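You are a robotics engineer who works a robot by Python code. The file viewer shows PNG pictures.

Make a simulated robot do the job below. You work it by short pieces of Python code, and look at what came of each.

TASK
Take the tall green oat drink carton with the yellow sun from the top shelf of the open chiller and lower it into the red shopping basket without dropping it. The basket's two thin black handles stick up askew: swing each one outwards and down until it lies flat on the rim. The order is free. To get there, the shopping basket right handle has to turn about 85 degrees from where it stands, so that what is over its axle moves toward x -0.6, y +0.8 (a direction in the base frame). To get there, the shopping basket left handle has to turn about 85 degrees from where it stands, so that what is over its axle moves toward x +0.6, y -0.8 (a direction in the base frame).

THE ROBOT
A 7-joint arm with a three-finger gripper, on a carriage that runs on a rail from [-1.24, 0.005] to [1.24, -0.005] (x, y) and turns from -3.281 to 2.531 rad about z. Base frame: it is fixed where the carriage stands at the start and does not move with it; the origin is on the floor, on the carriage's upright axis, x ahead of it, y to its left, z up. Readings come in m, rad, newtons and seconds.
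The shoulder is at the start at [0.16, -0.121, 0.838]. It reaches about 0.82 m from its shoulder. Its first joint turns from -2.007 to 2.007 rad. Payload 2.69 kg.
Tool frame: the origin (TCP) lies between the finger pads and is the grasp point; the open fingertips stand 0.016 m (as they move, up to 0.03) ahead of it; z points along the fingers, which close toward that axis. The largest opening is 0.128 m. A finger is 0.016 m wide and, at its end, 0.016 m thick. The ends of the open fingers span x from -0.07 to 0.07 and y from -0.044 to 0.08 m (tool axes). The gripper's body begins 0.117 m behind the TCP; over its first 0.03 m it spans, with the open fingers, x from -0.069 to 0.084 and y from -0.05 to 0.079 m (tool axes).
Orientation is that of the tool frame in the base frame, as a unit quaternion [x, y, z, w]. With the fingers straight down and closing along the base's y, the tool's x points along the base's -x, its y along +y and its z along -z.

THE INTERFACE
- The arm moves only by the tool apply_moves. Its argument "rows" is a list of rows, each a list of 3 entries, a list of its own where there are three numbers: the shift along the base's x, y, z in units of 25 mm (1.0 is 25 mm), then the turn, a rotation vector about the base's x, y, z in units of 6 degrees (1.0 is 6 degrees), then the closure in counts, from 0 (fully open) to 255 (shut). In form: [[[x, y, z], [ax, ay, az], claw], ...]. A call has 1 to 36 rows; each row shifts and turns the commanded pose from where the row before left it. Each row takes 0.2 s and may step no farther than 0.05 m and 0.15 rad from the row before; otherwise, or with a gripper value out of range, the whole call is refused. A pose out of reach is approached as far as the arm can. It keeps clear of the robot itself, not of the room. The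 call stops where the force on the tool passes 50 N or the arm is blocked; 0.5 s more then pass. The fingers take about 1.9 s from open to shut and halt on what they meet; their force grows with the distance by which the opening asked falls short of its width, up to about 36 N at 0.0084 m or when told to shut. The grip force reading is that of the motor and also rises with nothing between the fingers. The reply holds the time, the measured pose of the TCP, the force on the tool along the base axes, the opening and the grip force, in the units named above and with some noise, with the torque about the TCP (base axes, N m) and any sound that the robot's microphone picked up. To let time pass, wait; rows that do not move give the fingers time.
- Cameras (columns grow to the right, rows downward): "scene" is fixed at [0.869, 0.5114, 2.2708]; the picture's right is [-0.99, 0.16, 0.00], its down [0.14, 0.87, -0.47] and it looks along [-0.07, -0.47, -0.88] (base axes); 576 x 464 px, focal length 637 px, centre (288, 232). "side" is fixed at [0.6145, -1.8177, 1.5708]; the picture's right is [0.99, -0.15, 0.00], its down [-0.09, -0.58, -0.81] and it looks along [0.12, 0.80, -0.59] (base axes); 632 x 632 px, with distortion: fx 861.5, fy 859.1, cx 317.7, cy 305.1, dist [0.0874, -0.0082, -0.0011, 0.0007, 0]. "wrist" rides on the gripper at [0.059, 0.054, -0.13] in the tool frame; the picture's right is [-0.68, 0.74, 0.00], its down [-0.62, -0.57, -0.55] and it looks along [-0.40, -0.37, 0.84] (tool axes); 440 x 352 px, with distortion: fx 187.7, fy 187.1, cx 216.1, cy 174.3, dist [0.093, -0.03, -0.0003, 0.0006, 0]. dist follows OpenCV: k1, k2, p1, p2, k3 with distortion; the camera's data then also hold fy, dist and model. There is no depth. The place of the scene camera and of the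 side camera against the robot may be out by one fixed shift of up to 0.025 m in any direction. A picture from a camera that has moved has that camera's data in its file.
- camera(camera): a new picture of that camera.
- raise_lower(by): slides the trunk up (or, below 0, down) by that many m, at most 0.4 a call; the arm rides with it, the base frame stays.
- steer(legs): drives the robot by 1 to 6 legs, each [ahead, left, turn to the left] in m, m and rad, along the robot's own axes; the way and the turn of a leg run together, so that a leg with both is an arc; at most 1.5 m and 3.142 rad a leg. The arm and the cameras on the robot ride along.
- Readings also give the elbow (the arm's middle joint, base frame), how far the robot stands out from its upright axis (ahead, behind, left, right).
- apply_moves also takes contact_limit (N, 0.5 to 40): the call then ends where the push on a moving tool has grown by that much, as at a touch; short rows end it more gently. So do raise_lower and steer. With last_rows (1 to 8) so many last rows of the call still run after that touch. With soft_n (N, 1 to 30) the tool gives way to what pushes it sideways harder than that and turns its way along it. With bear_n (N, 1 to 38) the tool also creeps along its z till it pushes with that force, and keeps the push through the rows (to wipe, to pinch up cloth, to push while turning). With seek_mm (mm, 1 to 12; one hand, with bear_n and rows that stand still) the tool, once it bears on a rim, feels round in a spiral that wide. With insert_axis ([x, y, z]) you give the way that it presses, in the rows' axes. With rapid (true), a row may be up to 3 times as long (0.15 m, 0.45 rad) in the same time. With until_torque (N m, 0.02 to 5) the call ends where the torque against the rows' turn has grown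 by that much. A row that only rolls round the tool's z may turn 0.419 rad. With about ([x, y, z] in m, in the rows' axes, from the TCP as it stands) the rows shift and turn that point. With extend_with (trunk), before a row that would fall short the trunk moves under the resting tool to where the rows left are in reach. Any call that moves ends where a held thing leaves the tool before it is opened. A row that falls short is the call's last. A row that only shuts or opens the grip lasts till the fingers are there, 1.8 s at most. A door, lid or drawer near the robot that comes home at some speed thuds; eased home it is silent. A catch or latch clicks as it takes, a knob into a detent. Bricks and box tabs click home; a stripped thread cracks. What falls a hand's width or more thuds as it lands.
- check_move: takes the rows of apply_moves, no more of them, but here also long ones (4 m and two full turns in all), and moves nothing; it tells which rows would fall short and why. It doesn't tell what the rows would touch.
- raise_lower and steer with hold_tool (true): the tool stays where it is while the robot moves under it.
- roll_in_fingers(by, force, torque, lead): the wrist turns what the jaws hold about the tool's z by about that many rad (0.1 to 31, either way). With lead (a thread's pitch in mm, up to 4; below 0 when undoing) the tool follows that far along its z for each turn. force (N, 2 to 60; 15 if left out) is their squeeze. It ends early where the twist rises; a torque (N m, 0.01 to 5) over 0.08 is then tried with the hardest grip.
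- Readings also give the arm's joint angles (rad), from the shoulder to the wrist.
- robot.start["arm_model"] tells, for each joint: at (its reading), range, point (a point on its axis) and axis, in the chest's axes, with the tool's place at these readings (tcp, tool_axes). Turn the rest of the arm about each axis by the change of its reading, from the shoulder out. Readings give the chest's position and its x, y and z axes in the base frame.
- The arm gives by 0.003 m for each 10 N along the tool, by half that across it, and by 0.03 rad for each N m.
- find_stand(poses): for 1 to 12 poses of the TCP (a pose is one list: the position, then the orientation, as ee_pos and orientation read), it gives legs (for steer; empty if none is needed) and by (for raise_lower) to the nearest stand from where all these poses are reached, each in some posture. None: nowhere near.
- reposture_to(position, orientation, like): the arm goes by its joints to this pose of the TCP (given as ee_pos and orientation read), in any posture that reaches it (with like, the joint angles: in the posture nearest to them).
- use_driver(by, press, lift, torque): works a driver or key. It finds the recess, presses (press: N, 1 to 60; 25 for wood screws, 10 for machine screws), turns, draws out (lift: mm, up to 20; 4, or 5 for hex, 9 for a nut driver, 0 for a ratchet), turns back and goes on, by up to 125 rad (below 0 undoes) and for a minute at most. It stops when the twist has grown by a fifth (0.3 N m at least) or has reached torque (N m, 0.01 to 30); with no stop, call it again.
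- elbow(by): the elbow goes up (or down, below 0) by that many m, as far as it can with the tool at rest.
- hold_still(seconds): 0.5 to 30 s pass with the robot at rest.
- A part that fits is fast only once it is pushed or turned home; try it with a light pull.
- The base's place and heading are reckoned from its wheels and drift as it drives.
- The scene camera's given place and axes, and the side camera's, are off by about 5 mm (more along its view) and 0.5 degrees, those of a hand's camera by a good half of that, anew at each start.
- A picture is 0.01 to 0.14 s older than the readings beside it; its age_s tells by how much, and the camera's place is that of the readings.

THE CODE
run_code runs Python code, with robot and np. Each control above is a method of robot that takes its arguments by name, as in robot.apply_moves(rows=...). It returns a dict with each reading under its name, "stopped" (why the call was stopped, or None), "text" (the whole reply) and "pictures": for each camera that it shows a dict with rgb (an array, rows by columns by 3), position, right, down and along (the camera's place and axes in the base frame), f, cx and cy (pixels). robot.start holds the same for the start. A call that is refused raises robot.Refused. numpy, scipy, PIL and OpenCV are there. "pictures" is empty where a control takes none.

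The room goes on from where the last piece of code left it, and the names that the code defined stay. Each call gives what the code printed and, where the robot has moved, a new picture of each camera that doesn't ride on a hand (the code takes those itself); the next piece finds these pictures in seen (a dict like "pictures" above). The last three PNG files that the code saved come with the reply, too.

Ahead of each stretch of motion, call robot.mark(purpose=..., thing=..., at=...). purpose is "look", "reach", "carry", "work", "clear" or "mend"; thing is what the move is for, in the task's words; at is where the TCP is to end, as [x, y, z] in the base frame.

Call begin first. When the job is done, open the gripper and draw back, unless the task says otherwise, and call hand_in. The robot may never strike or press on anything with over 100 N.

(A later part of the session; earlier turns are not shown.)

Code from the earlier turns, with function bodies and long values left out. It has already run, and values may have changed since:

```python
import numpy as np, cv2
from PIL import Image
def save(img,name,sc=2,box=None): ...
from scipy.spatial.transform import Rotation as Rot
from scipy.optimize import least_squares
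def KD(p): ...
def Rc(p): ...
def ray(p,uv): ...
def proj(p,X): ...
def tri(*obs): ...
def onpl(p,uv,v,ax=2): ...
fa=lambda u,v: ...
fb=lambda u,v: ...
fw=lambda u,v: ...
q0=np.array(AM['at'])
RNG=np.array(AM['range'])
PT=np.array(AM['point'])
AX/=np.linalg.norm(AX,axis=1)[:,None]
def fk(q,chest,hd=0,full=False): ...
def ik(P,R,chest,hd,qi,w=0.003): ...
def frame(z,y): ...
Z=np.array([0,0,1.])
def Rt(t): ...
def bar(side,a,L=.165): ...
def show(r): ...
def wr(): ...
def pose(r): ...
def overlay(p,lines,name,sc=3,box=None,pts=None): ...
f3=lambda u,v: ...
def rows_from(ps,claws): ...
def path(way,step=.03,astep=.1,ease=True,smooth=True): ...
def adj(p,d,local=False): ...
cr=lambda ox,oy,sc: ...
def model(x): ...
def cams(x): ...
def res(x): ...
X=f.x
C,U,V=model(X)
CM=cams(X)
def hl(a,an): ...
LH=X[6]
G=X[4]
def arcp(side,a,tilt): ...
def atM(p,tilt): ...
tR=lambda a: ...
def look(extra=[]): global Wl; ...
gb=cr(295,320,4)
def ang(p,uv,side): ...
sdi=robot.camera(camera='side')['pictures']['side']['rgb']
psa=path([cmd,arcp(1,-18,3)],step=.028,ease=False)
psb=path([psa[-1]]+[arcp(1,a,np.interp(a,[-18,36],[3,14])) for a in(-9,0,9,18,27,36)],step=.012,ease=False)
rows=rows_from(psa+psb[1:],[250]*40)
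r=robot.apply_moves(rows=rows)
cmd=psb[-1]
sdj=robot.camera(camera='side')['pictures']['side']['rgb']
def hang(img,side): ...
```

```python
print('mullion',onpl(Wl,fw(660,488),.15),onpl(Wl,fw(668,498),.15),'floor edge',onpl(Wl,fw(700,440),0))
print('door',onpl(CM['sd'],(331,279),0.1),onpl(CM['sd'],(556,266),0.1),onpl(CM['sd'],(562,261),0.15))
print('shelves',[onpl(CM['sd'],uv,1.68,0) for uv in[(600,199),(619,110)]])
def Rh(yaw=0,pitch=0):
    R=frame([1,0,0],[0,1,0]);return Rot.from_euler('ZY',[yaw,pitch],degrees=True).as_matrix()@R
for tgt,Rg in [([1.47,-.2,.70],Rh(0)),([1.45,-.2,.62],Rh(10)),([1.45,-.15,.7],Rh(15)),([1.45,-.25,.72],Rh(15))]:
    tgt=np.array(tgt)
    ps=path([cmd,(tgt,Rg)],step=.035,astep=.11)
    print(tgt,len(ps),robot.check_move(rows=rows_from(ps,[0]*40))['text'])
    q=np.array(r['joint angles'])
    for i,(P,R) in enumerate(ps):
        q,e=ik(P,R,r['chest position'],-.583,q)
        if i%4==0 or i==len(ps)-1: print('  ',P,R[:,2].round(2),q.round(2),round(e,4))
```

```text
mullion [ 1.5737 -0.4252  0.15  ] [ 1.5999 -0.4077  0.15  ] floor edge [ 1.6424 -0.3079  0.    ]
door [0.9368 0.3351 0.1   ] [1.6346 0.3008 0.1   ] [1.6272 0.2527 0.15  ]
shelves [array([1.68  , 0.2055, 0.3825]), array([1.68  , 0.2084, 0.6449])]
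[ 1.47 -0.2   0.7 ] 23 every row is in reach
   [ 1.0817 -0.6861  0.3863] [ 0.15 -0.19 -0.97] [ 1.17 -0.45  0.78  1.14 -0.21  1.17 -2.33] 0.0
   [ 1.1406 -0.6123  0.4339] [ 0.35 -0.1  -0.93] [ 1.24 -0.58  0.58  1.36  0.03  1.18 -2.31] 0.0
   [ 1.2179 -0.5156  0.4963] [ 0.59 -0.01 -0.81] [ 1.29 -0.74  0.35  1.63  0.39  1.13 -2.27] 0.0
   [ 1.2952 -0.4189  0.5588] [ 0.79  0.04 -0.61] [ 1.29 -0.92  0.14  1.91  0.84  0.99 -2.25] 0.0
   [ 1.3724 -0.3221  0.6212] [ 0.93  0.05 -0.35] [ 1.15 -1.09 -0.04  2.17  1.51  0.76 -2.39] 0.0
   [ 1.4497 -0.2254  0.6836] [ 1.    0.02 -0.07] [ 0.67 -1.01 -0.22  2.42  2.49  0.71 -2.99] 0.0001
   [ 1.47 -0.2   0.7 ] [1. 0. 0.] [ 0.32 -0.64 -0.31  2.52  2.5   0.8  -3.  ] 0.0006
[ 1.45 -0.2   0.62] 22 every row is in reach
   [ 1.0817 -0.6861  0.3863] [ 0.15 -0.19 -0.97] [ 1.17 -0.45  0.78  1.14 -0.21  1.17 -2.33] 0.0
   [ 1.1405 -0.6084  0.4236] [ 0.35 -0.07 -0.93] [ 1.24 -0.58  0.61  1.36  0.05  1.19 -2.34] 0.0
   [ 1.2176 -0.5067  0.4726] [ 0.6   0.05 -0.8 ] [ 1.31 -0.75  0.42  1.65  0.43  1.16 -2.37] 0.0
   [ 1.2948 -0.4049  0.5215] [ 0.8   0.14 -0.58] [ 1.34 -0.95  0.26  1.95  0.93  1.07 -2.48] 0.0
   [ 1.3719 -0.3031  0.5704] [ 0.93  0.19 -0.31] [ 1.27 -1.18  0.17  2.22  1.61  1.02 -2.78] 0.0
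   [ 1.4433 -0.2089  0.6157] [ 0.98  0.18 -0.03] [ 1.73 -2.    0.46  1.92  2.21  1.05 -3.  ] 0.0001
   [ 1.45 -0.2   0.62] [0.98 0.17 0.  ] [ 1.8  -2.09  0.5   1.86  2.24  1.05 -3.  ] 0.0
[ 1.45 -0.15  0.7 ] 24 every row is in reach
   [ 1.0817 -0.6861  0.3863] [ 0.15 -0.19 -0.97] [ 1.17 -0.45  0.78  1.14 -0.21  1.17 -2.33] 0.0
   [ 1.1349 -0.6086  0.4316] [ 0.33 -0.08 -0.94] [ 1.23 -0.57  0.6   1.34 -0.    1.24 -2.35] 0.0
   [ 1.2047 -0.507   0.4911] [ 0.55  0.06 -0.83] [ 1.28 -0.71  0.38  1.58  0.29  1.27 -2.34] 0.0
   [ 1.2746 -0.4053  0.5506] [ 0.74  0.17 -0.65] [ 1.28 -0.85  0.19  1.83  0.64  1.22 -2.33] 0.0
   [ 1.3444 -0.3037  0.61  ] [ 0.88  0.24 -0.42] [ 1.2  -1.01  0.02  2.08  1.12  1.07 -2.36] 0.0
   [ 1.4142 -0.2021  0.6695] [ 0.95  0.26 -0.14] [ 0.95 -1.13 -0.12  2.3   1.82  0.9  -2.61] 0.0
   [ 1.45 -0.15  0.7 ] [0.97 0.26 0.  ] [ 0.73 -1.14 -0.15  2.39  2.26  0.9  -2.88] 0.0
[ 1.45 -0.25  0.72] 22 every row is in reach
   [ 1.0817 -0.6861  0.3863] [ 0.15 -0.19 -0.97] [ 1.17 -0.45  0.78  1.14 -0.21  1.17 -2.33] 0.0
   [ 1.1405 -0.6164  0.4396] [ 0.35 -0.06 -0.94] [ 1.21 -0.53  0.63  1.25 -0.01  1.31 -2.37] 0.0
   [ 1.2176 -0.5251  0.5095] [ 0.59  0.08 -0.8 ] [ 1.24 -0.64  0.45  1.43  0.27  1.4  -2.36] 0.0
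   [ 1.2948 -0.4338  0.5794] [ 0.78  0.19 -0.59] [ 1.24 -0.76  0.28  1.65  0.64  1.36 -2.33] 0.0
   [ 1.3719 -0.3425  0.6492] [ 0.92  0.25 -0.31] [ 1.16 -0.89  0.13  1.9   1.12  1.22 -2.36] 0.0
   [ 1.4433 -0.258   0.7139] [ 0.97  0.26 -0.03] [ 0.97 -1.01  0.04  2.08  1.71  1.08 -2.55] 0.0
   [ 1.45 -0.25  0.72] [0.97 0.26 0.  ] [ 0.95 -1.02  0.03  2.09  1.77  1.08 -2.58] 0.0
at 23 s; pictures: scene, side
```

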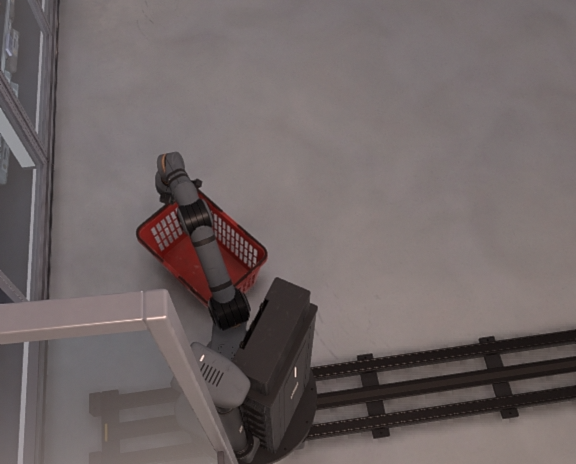

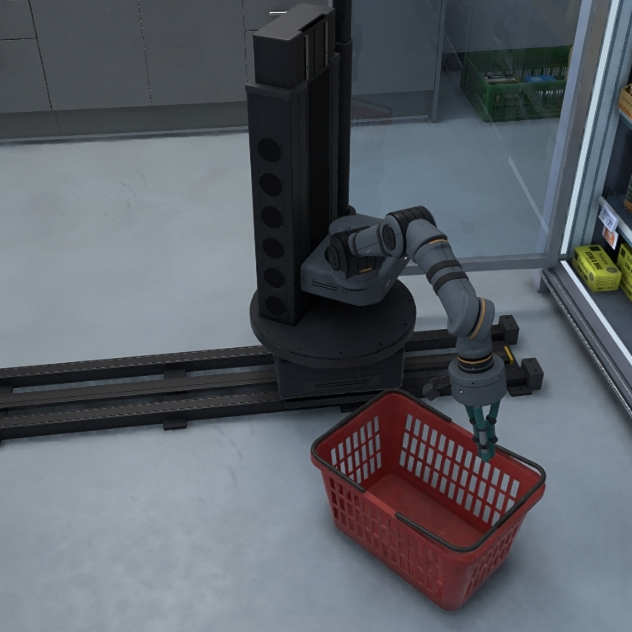

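```python
tgt=np.array([1.45,-.21,.78]);ps=path([cmd,(tgt,Rh(18))],step=.04,astep=.12)
rows=rows_from(ps,[250]*3+[0]*40);c=robot.check_move(rows=rows);print(c['text'])
if c.get('every row is in reach') is not None or 'every row is in reach' in c['text']:
    robot.mark(purpose='reach',thing='tall green oat drink carton',at=[1.45,-.21,1.5])
    r=robot.apply_moves(rows=rows);show(r);cmd=ps[-1]
    W4=adj(wr(),X[21:27],True)
    if not r['stopped']:
        r=robot.raise_lower(by=.4);show(r)
        W5=adj(wr(),X[21:27],True);save(W5['rgb'],'w5.png',3)
def rect(p,name,xp=1.70,yr=(.4,-.5),zr=(1.95,1.1),ppm=1200):
    ys=np.arange(yr[0],yr[1],-1/ppm);zs=np.arange(zr[0],zr[1],-1/ppm);YY,ZZ=np.meshgrid(ys,zs)
    Pn=np.c_[np.full(YY.size,xp),YY.ravel(),ZZ.ravel()];c=(Pn-p['position'])@Rc(p).T
    K,D=KD(p);x=c[:,0]/c[:,2];y=c[:,1]/c[:,2];r2_=x*x+y*y;k=1+D[0]*r2_+D[1]*r2_**2
    u=K[0,0]*(x*k+2*D[2]*x*y+D[3]*(r2_+2*x*x))+K[0,2];v=K[1,1]*(y*k+D[2]*(r2_+2*y*y)+2*D[3]*x*y)+K[1,2]
    u[(c[:,2]<=0)|(r2_>3)]=-10
    im=cv2.remap(p['rgb'],u.reshape(YY.shape).astype(np.float32),v.reshape(YY.shape).astype(np.float32),cv2.INTER_CUBIC)
    if name: Image.fromarray(im).save(name)
    return im
rect(W5,'r5.png')
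```

```text
every row is in reach
{'stopped': None, 't': 27.3, 'ee_pos': [1.4492, -0.21, 0.7828], 'orientation': [-0.112, 0.7, 0.111, 0.697], 'ft_force': [0.5, -0.6, -0.1], 'wrist_torque': [-0.02, -0.01, 0.01], 'width': 0.1282, 'grip_force': 0.0, 'joint angles': [0.894, -1.038, -0.077, 1.937, 1.613, 0.93, -2.222], 'elbow': [0.9734, -0.201, 0.8161], 'robot x, y, heading': [0.8956, -0.0035, -0.581], 'chest position': [0.8962, -0.0032, 0.5274], 'trunk travel left (down, up)': [-0.145, 0.845], 'stands out': [0.623, 2.03, 0.405, 1.385]}
{'stopped': None, 't': 32.5, 'ee_pos': [1.4494, -0.21, 1.1819], 'orientation': [-0.112, 0.7, 0.11, 0.696], 'ft_force': [-0.8, 0.2, -0.7], 'wrist_torque': [0.02, 0.02, -0.01], 'width': 0.1282, 'grip_force': 0.1, 'joint angles': [0.909, -1.059, -0.07, 1.936, 1.621, 0.925, -2.231], 'elbow': [0.9734, -0.1996, 1.2171], 'robot x, y, heading': [0.8956, -0.0035, -0.581], 'chest position': [0.8965, -0.0032, 0.9275], 'trunk travel left (down, up)': [-0.545, 0.445], 'stands out': [0.622, 2.03, 0.405, 1.385]}
at 32 s; pictures: scene, side, w5.png, r5.png
```

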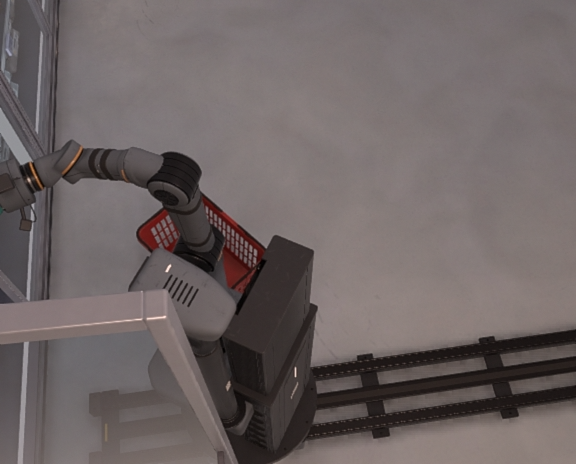

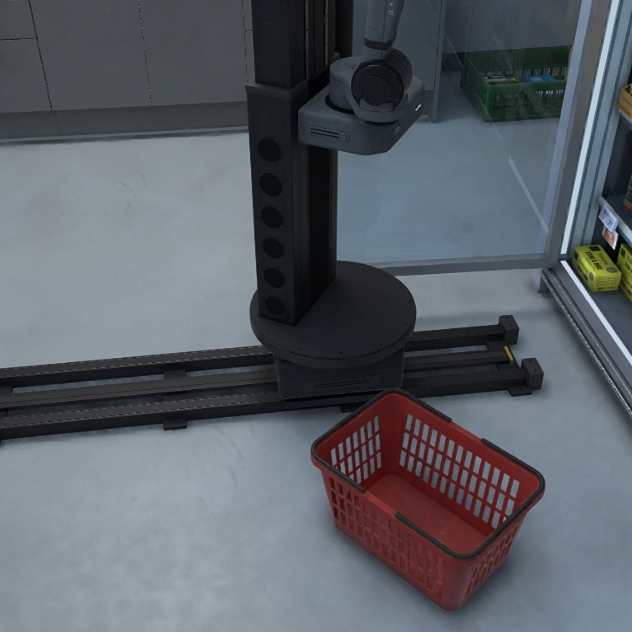

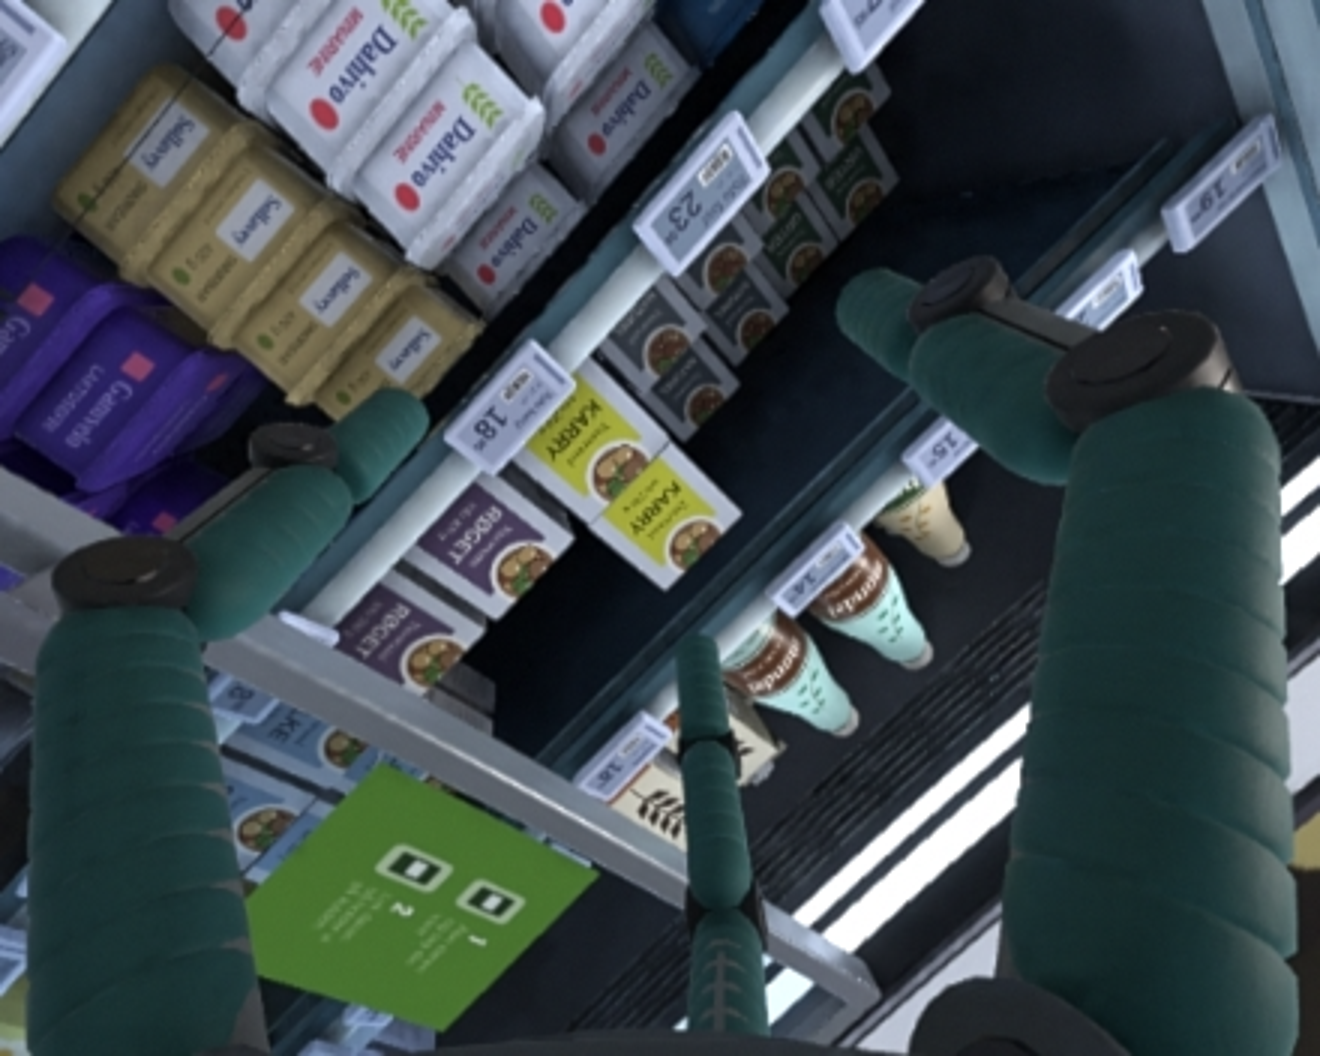

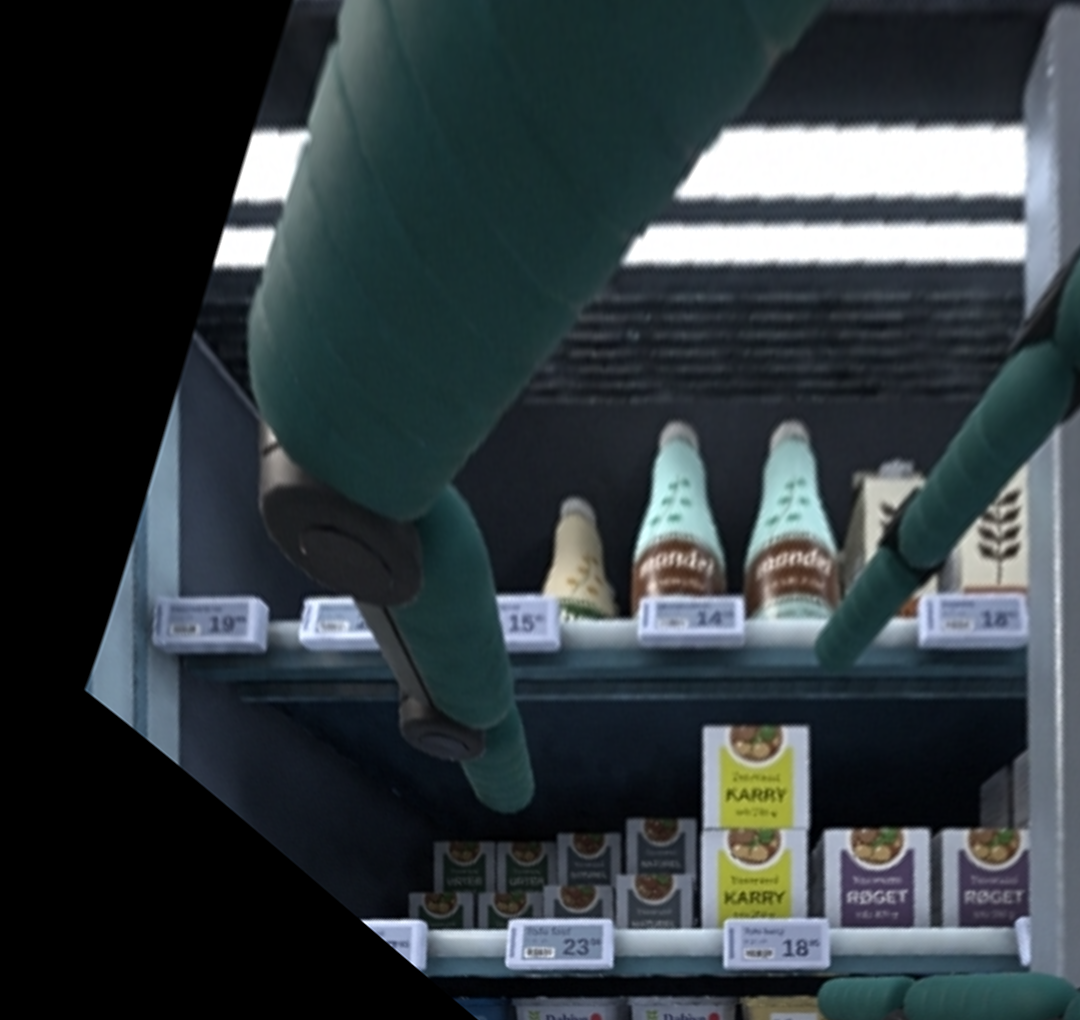

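```python
robot.mark(purpose='reach',thing='tall green oat drink carton',at=[1.45,-.21,1.5])
r=robot.raise_lower(by=.32);show(r)
W6=adj(wr(),X[21:27],True);save(W6['rgb'],'w6.png',3);rect(W6,'r6.png',zr=(1.95,1.2));
```

```text
{'stopped': None, 't': 36.8, 'ee_pos': [1.449, -0.2094, 1.5015], 'orientation': [-0.112, 0.7, 0.111, 0.697], 'ft_force': [0.4, -0.1, 0.1], 'wrist_torque': [0.02, 0.02, 0.0], 'width': 0.1282, 'grip_force': 0.0, 'joint angles': [0.911, -1.063, -0.068, 1.936, 1.625, 0.925, -2.232], 'elbow': [0.9727, -0.2003, 1.5369], 'robot x, y, heading': [0.8956, -0.0035, -0.581], 'chest position': [0.8963, -0.0036, 1.247], 'trunk travel left (down, up)': [-0.865, 0.125], 'stands out': [0.623, 2.03, 0.405, 1.385]}
at 37 s; pictures: scene, side, w6.png, r6.png
```

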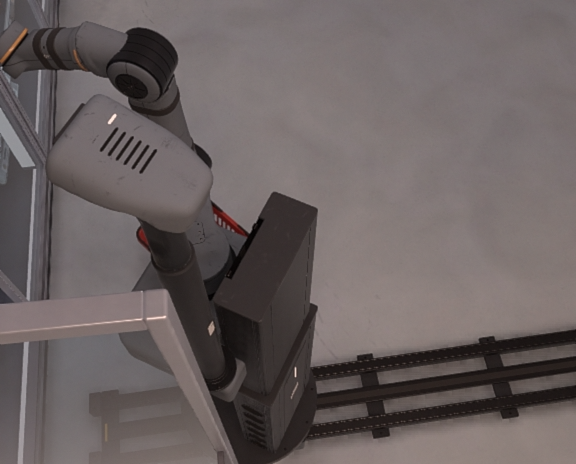

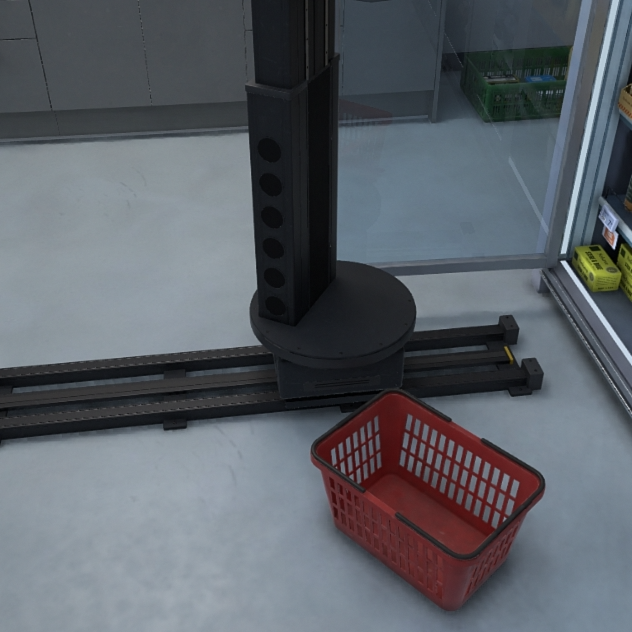

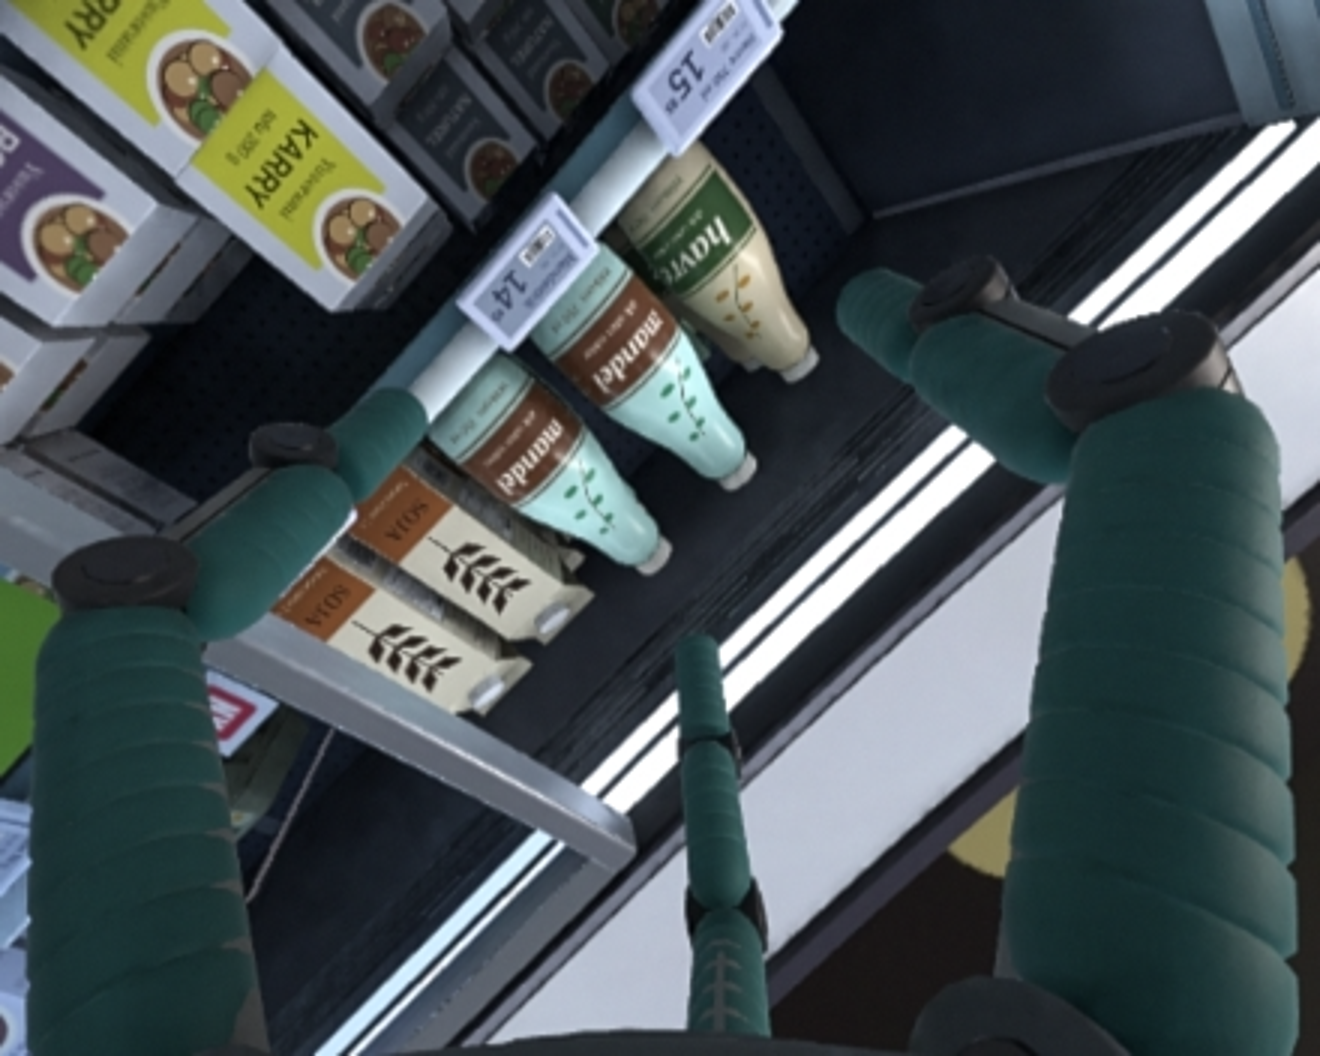

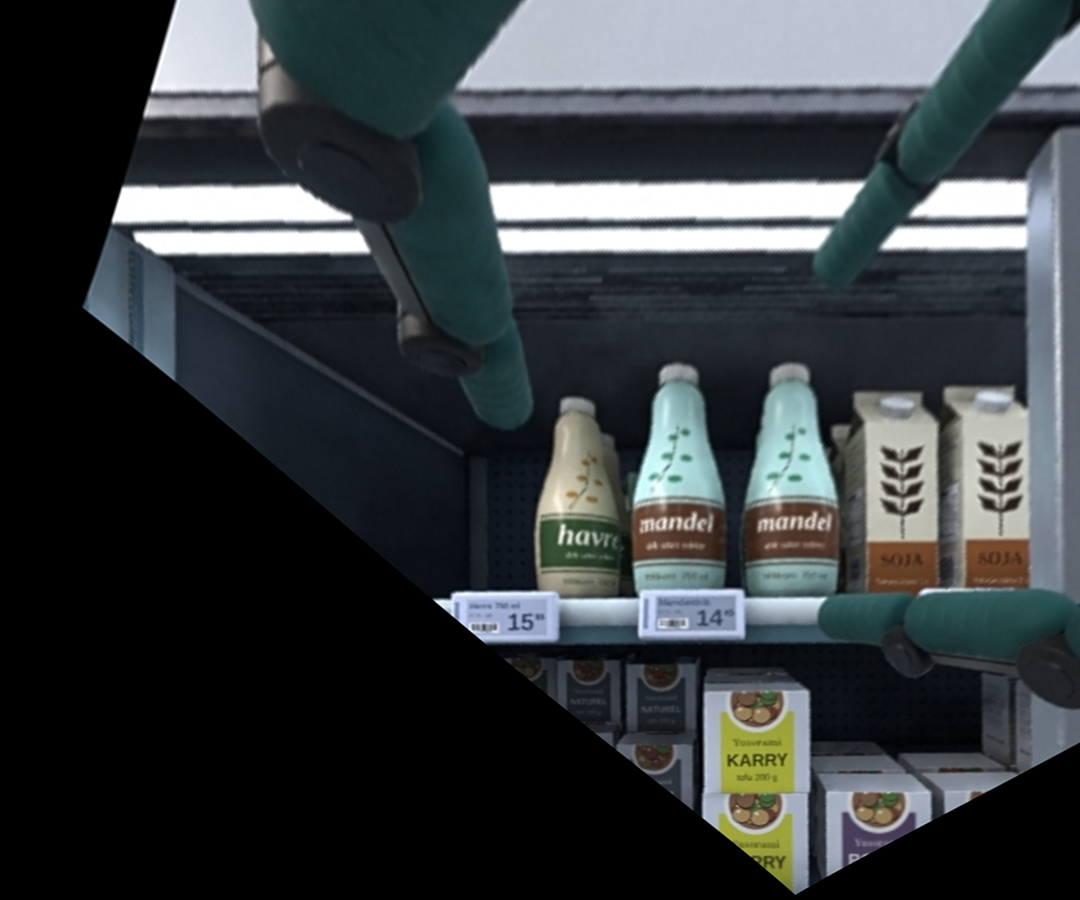

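```python
ims=[wr()['rgb'].astype(float) for _ in range(6)];W6a=dict(W6);W6a['rgb']=np.clip(255*(np.mean(ims,0)/255)**.6,0,255).astype(np.uint8)
rect(W6a,'a.png',yr=(.05,-.25),zr=(1.7,1.4),ppm=3500)
rect(W6a,'b.png',yr=(.4,-1.3),zr=(1.95,1.1),ppm=800)
W5a=dict(W5);W5a['rgb']=np.clip(255*(W5['rgb']/255)**.6,0,255).astype(np.uint8)
rect(W5a,'c.png',yr=(.4,-1.3),zr=(1.95,.8),ppm=800);
```

```text
at 37 s; pictures: a.png, b.png, c.png
```

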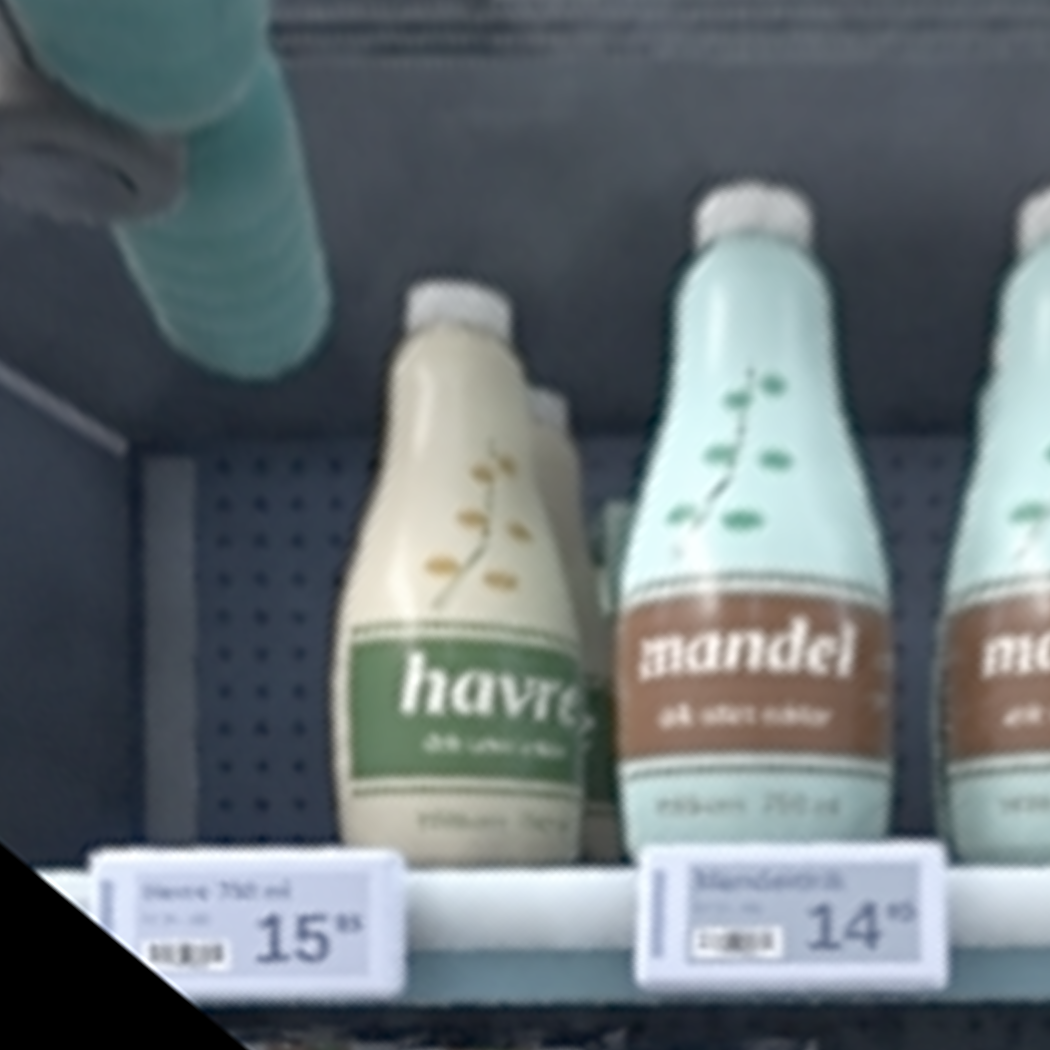

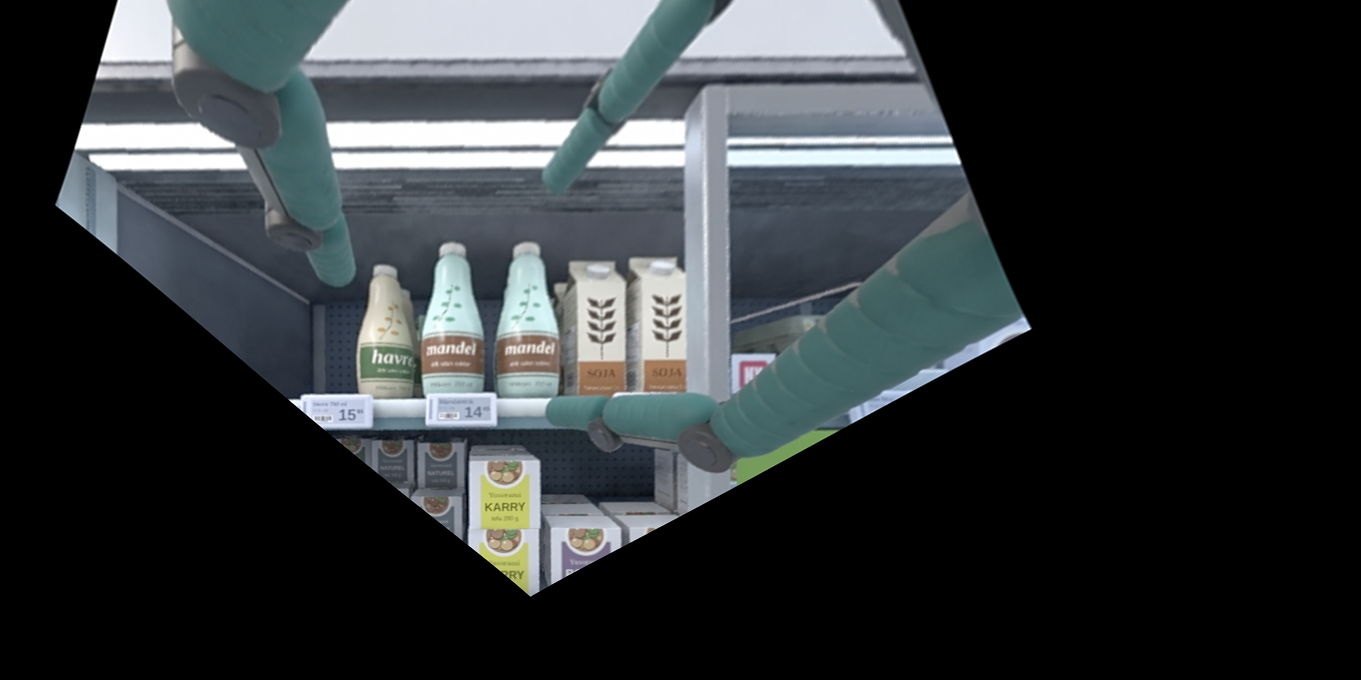

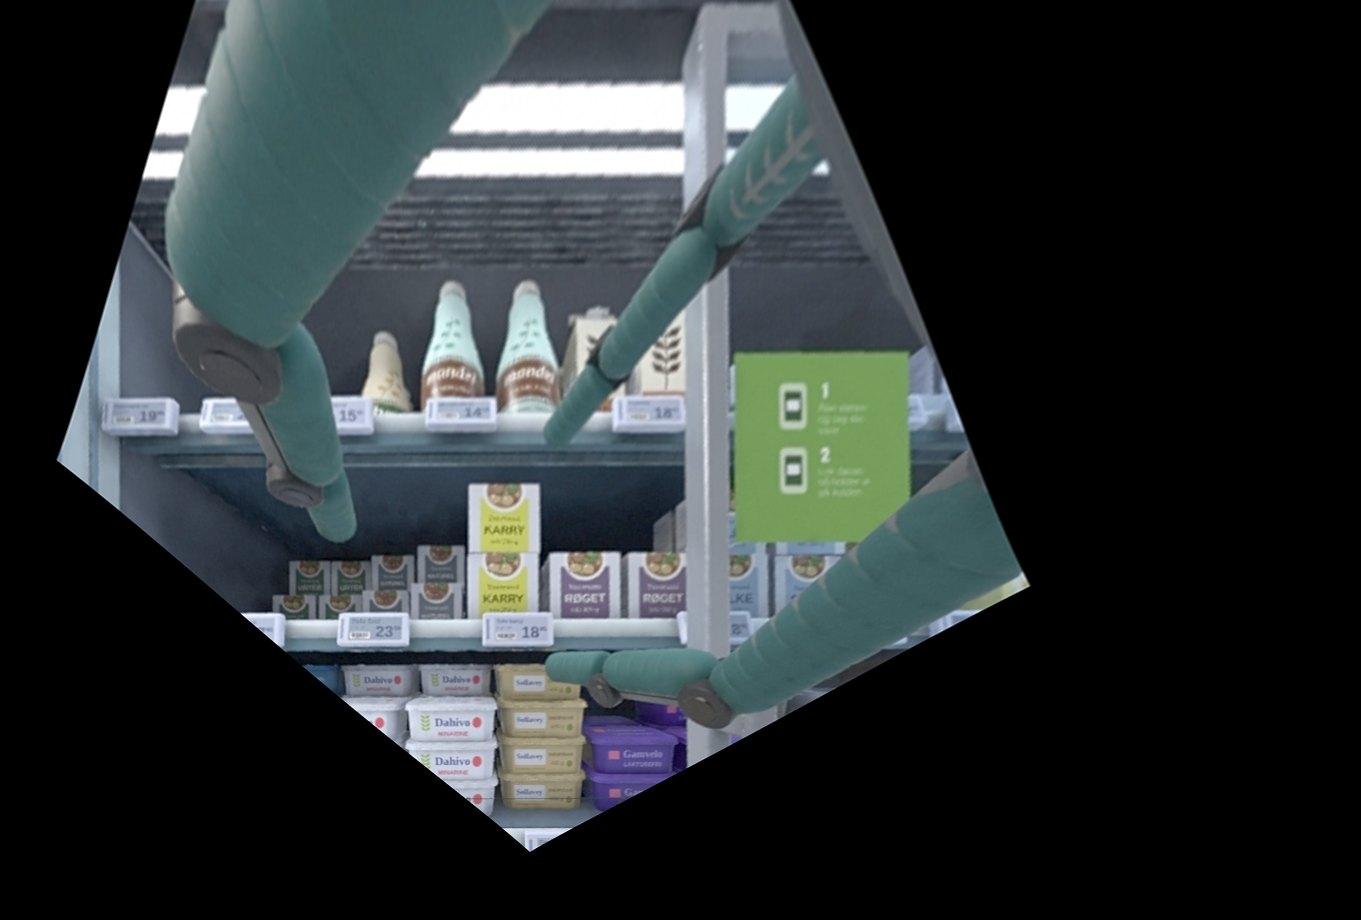

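```python
def pl(u,v,y0=.4,z0=1.95,ppm=1200,xp=1.7): return np.array([xp,y0-u/ppm,z0-v/ppm])
def t56(a,b): return tri((W5,proj(W5,pl(*a))[0]),(W6,proj(W6,pl(*b))[0]))
print(W6['position'])
for n,a,b in [('tag14 top r',(743,597),(743,590)),('mandel cap',(680,423),(678,364)),('havre cap',(578,498),(577,398)),('door top',(1060,8),(1062,130)),('light1 front',(900,124),(900,181)),('light2 back',(900,262),(900,252)),('grille back',(800,400),(800,320)),('shelf lip',(600,621),(600,598)),('soja cap',(897,462),(897,400))]:
    print(n,*t56(a,b))
P,R=pose(r);cmd=(P,Rh(18))
for tgt,Rg in [([1.53,.08,1.57],Rh(0)),([1.53,.06,1.56],Rh(8))]:
    tgt=np.array(tgt)
    ps=path([cmd,(tgt,Rg)],step=.03,astep=.11)
    print(tgt,len(ps),robot.check_move(rows=rows_from(ps,[0]*40))['text'])
    q=np.array(r['joint angles'])
    for i,(P,R) in enumerate(ps):
        q,e=ik(P,R,r['chest position'],-.583,q)
        if i%3==0 or i==len(ps)-1: print('  ',P,q.round(2),round(e,4),fk(q,r['chest position'],-.583,True)[2][3])
```

```text
[ 1.3061 -0.1994  1.4428]
tag14 top r [ 1.7072 -0.2195  1.4586] [0. 0.]
mandel cap [ 1.771  -0.1597  1.6833] [0.0009 0.0009]
havre cap [ 1.8379 -0.0398  1.6797] [0.0004 0.0004]
door top [ 1.6043 -0.4149  1.7444] [0.0006 0.0006]
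light1 front [ 1.6492 -0.3305  1.7531] [0. 0.]
light2 back [ 1.7104 -0.354   1.7478] [0. 0.]
grille back [ 1.8032 -0.2843  1.7463] [0. 0.]
shelf lip [ 1.725  -0.0937  1.4522] [0. 0.]
soja cap [ 1.7756 -0.3759  1.65  ] [0. 0.]
[1.53 0.08 1.57] 14 every row is in reach
   [ 1.449  -0.2094  1.5015] [ 0.91 -1.06 -0.08  1.94  1.64  0.92 -2.24] 0.0 [ 0.9707 -0.1987  1.536 ]
   [ 1.464  -0.156   1.5142] [ 0.72 -1.12 -0.21  2.02  1.89  0.58 -2.24] 0.0 [ 0.9624 -0.1834  1.5352]
   [ 1.4859 -0.0777  1.5327] [ 0.38 -1.13 -0.31  2.02  2.86  0.15 -2.94] 0.0089 [ 0.9815 -0.1744  1.531 ]
   [1.5077 0.0005 1.5512] [-0.01 -1.15 -0.31  1.95  1.61 -0.57 -1.3 ] 0.0004 [ 1.0321 -0.1517  1.531 ]
   [1.5274 0.0709 1.5678] [-0.26 -1.12 -0.18  1.76  1.8  -0.91 -1.31] 0.0 [ 1.0837 -0.0984  1.5359]
   [1.53 0.08 1.57] [-0.29 -1.11 -0.16  1.73  1.82 -0.95 -1.31] 0.0 [ 1.0898 -0.0895  1.5362]
[1.53 0.06 1.56] 13 every row is in reach
   [ 1.449  -0.2094  1.5015] [ 0.91 -1.06 -0.08  1.94  1.64  0.92 -2.24] 0.0 [ 0.9707 -0.1987  1.536 ]
   [ 1.4654 -0.1547  1.5134] [ 0.74 -1.12 -0.19  2.    1.85  0.62 -2.22] 0.0 [ 0.9663 -0.1851  1.5357]
   [ 1.4895 -0.0747  1.5308] [ 0.36 -1.09 -0.31  2.03  2.57  0.2  -2.68] 0.0004 [ 0.9836 -0.1717  1.531 ]
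   [1.5136 0.0053 1.5481] [-0.08 -0.74 -0.31  1.92  2.86  0.01 -2.87] 0.028 [ 1.0304 -0.1247  1.531 ]
   [1.53 0.06 1.56] [-0.25 -0.93 -0.27  1.88  1.64 -0.54 -1.35] 0.0 [ 1.0598 -0.1117  1.5332]
at 37 s; pictures: scene, side
```

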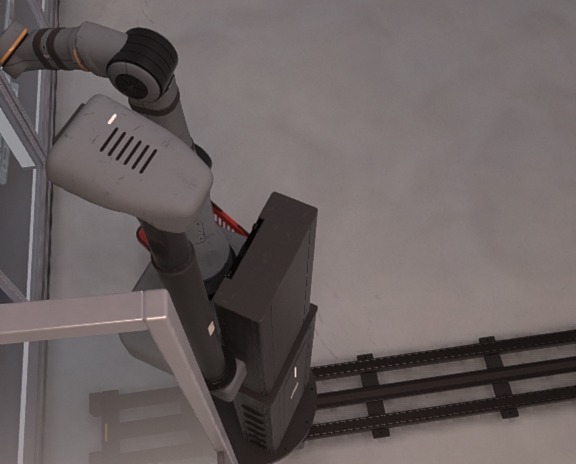

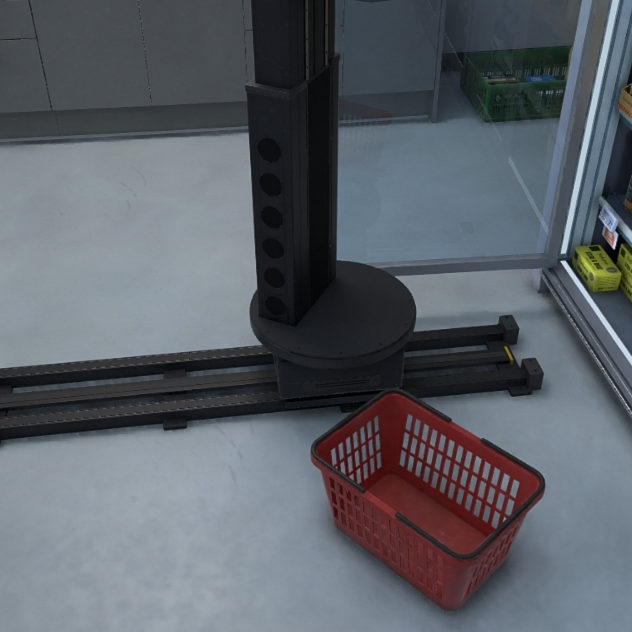

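```python
# intersection of axes 5 and 6
t_=np.linalg.lstsq(np.c_[AX[4],-AX[5]],PT[5]-PT[4],rcond=None)[0];K56=PT[4]+AX[4]*t_[0];print(t_,K56)
def chain(q,chest,hd):
    R=Rot.from_rotvec([0,0,hd]).as_matrix();t=np.array(chest,float);js=[]
    for i in range(7):
        if i==5: js.append(R@K56+t)
        js.append(R@PT[i]+t)
        Ri=Rot.from_rotvec(AX[i]*(q[i]-q0[i])).as_matrix()
        t=t+R@(PT[i]-Ri@PT[i]);R=R@Ri
    return np.array(js)[2:7]  # shoulder, elbow, fore, k56, k67
def sols(P,R,chest,hd,q1):
    out=[]
    for q5 in(-2.4,-1,0.5,2):
      for q6 in(-1,1):
        for q7 in (-2,0,2):
          def f(x):
            p,rr=fk(np.r_[q1,x],chest,hd);return np.r_[p-P,0.3*Rot.from_matrix(rr@R.T).as_rotvec()]
          o=least_squares(f,[-q1-.5,.3,1.3,q5,q6,q7],bounds=(RNG[1:,0],RNG[1:,1]),max_nfev=30)
          if o.cost<1e-8 and not any(np.abs(o.x-a[1:]).max()<.05 for a in out): out.append(np.r_[q1,o.x])
    return out
import time;t0=time.time()
for P,ch in [([2.1,.06,1.57],[1.22,-.005,1.37]),([1.55,.07,1.58],[.896,-.004,1.247])]:
  for q1 in(-1.4,-.58,.2):
    for q in sols(np.array(P),Rh(0),ch,-.583,q1):
        c=chain(q,ch,-.583);print(P[0],q.round(2),'elb',c[1].round(2),'fore',c[2].round(2),'k56',c[3].round(2))
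print(time.time()-t0)
```

```text
[0.1585 0.    ] [ 0.3822 -0.2238  0.4221]
2.1 [-1.4   0.85  0.68  1.05 -0.18 -0.19  0.28] elb [1.58 0.07 1.57] fore [1.66 0.07 1.59] k56 [1.82 0.06 1.57]
2.1 [-1.4   0.85  0.68  1.05  2.86  0.19 -2.96] elb [1.58 0.07 1.57] fore [1.66 0.07 1.59] k56 [1.82 0.06 1.57]
2.1 [-0.58 -0.25  0.51  1.35  0.83 -0.44 -0.57] elb [1.59 0.   1.6 ] fore [1.67 0.02 1.62] k56 [1.82 0.06 1.57]
2.1 [-0.58 -0.25  0.51  1.35 -2.53  0.44  2.35] elb [1.59 0.   1.6 ] fore [1.67 0.02 1.62] k56 [1.82 0.06 1.57]
1.55 [-1.4   0.85 -0.17  1.71 -2.4  -0.06  2.43] elb [1.04 0.08 1.54] fore [1.11 0.08 1.57] k56 [1.27 0.07 1.58]
1.55 [-1.4   0.85 -0.17  1.71  0.71  0.06 -0.74] elb [1.04 0.08 1.54] fore [1.11 0.08 1.57] k56 [1.27 0.07 1.58]
1.55 [-0.58 -0.58 -0.24  1.76 -1.67  0.67  1.32] elb [ 1.08 -0.06  1.53] fore [ 1.14 -0.02  1.57] k56 [1.27 0.07 1.58]
1.55 [-0.58 -0.58 -0.23  1.76  1.81 -0.67 -1.48] elb [ 1.08 -0.06  1.53] fore [ 1.14 -0.02  1.57] k56 [1.27 0.07 1.58]
1.55 [ 0.2  -1.58  0.14  1.35 -1.74  0.93  1.21] elb [ 1.11 -0.09  1.53] fore [ 1.16 -0.04  1.57] k56 [1.27 0.07 1.58]
1.55 [ 0.2  -1.58  0.14  1.35  1.9  -0.93 -1.44] elb [ 1.11 -0.09  1.53] fore [ 1.16 -0.04  1.57] k56 [1.27 0.07 1.58]
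2.6782729625701904
at 37 s; pictures: none, as the robot has not moved
```

```python
tgt=np.array([1.56,.08,1.575])
ps=path([cmd,(tgt,Rh(0))],step=.03,astep=.11);rows=rows_from(ps,[0]*40);c=robot.check_move(rows=rows);print(c['text'])
if 'every row is in reach' in c['text']:
    robot.mark(purpose='reach',thing='tall green oat drink carton',at=tgt.tolist())
    r=robot.apply_moves(rows=rows);show(r);cmd=ps[-1]
    W7=adj(wr(),X[21:27],True);save(W7['rgb'],'w.png',3);rect(W7,'r.png',yr=(.35,-.3),zr=(1.85,1.35),ppm=1600)
```

```text
every row is in reach
{'stopped': None, 't': 42.8, 'ee_pos': [1.561, 0.0798, 1.5754], 'orientation': [0.002, 0.707, 0.0, 0.707], 'ft_force': [0.2, 0.3, -0.6], 'wrist_torque': [-0.01, -0.03, -0.02], 'width': 0.1282, 'grip_force': 0.0, 'joint angles': [-1.623, 1.114, -0.04, 1.597, 1.358, 0.084, -1.396], 'elbow': [1.0481, 0.0978, 1.5375], 'robot x, y, heading': [0.8956, -0.0035, -0.581], 'chest position': [0.8963, -0.0033, 1.2473], 'trunk travel left (down, up)': [-0.865, 0.125], 'stands out': [0.548, 2.03, 0.511, 1.385]}
at 43 s; pictures: scene, side, w.png, r.png
```

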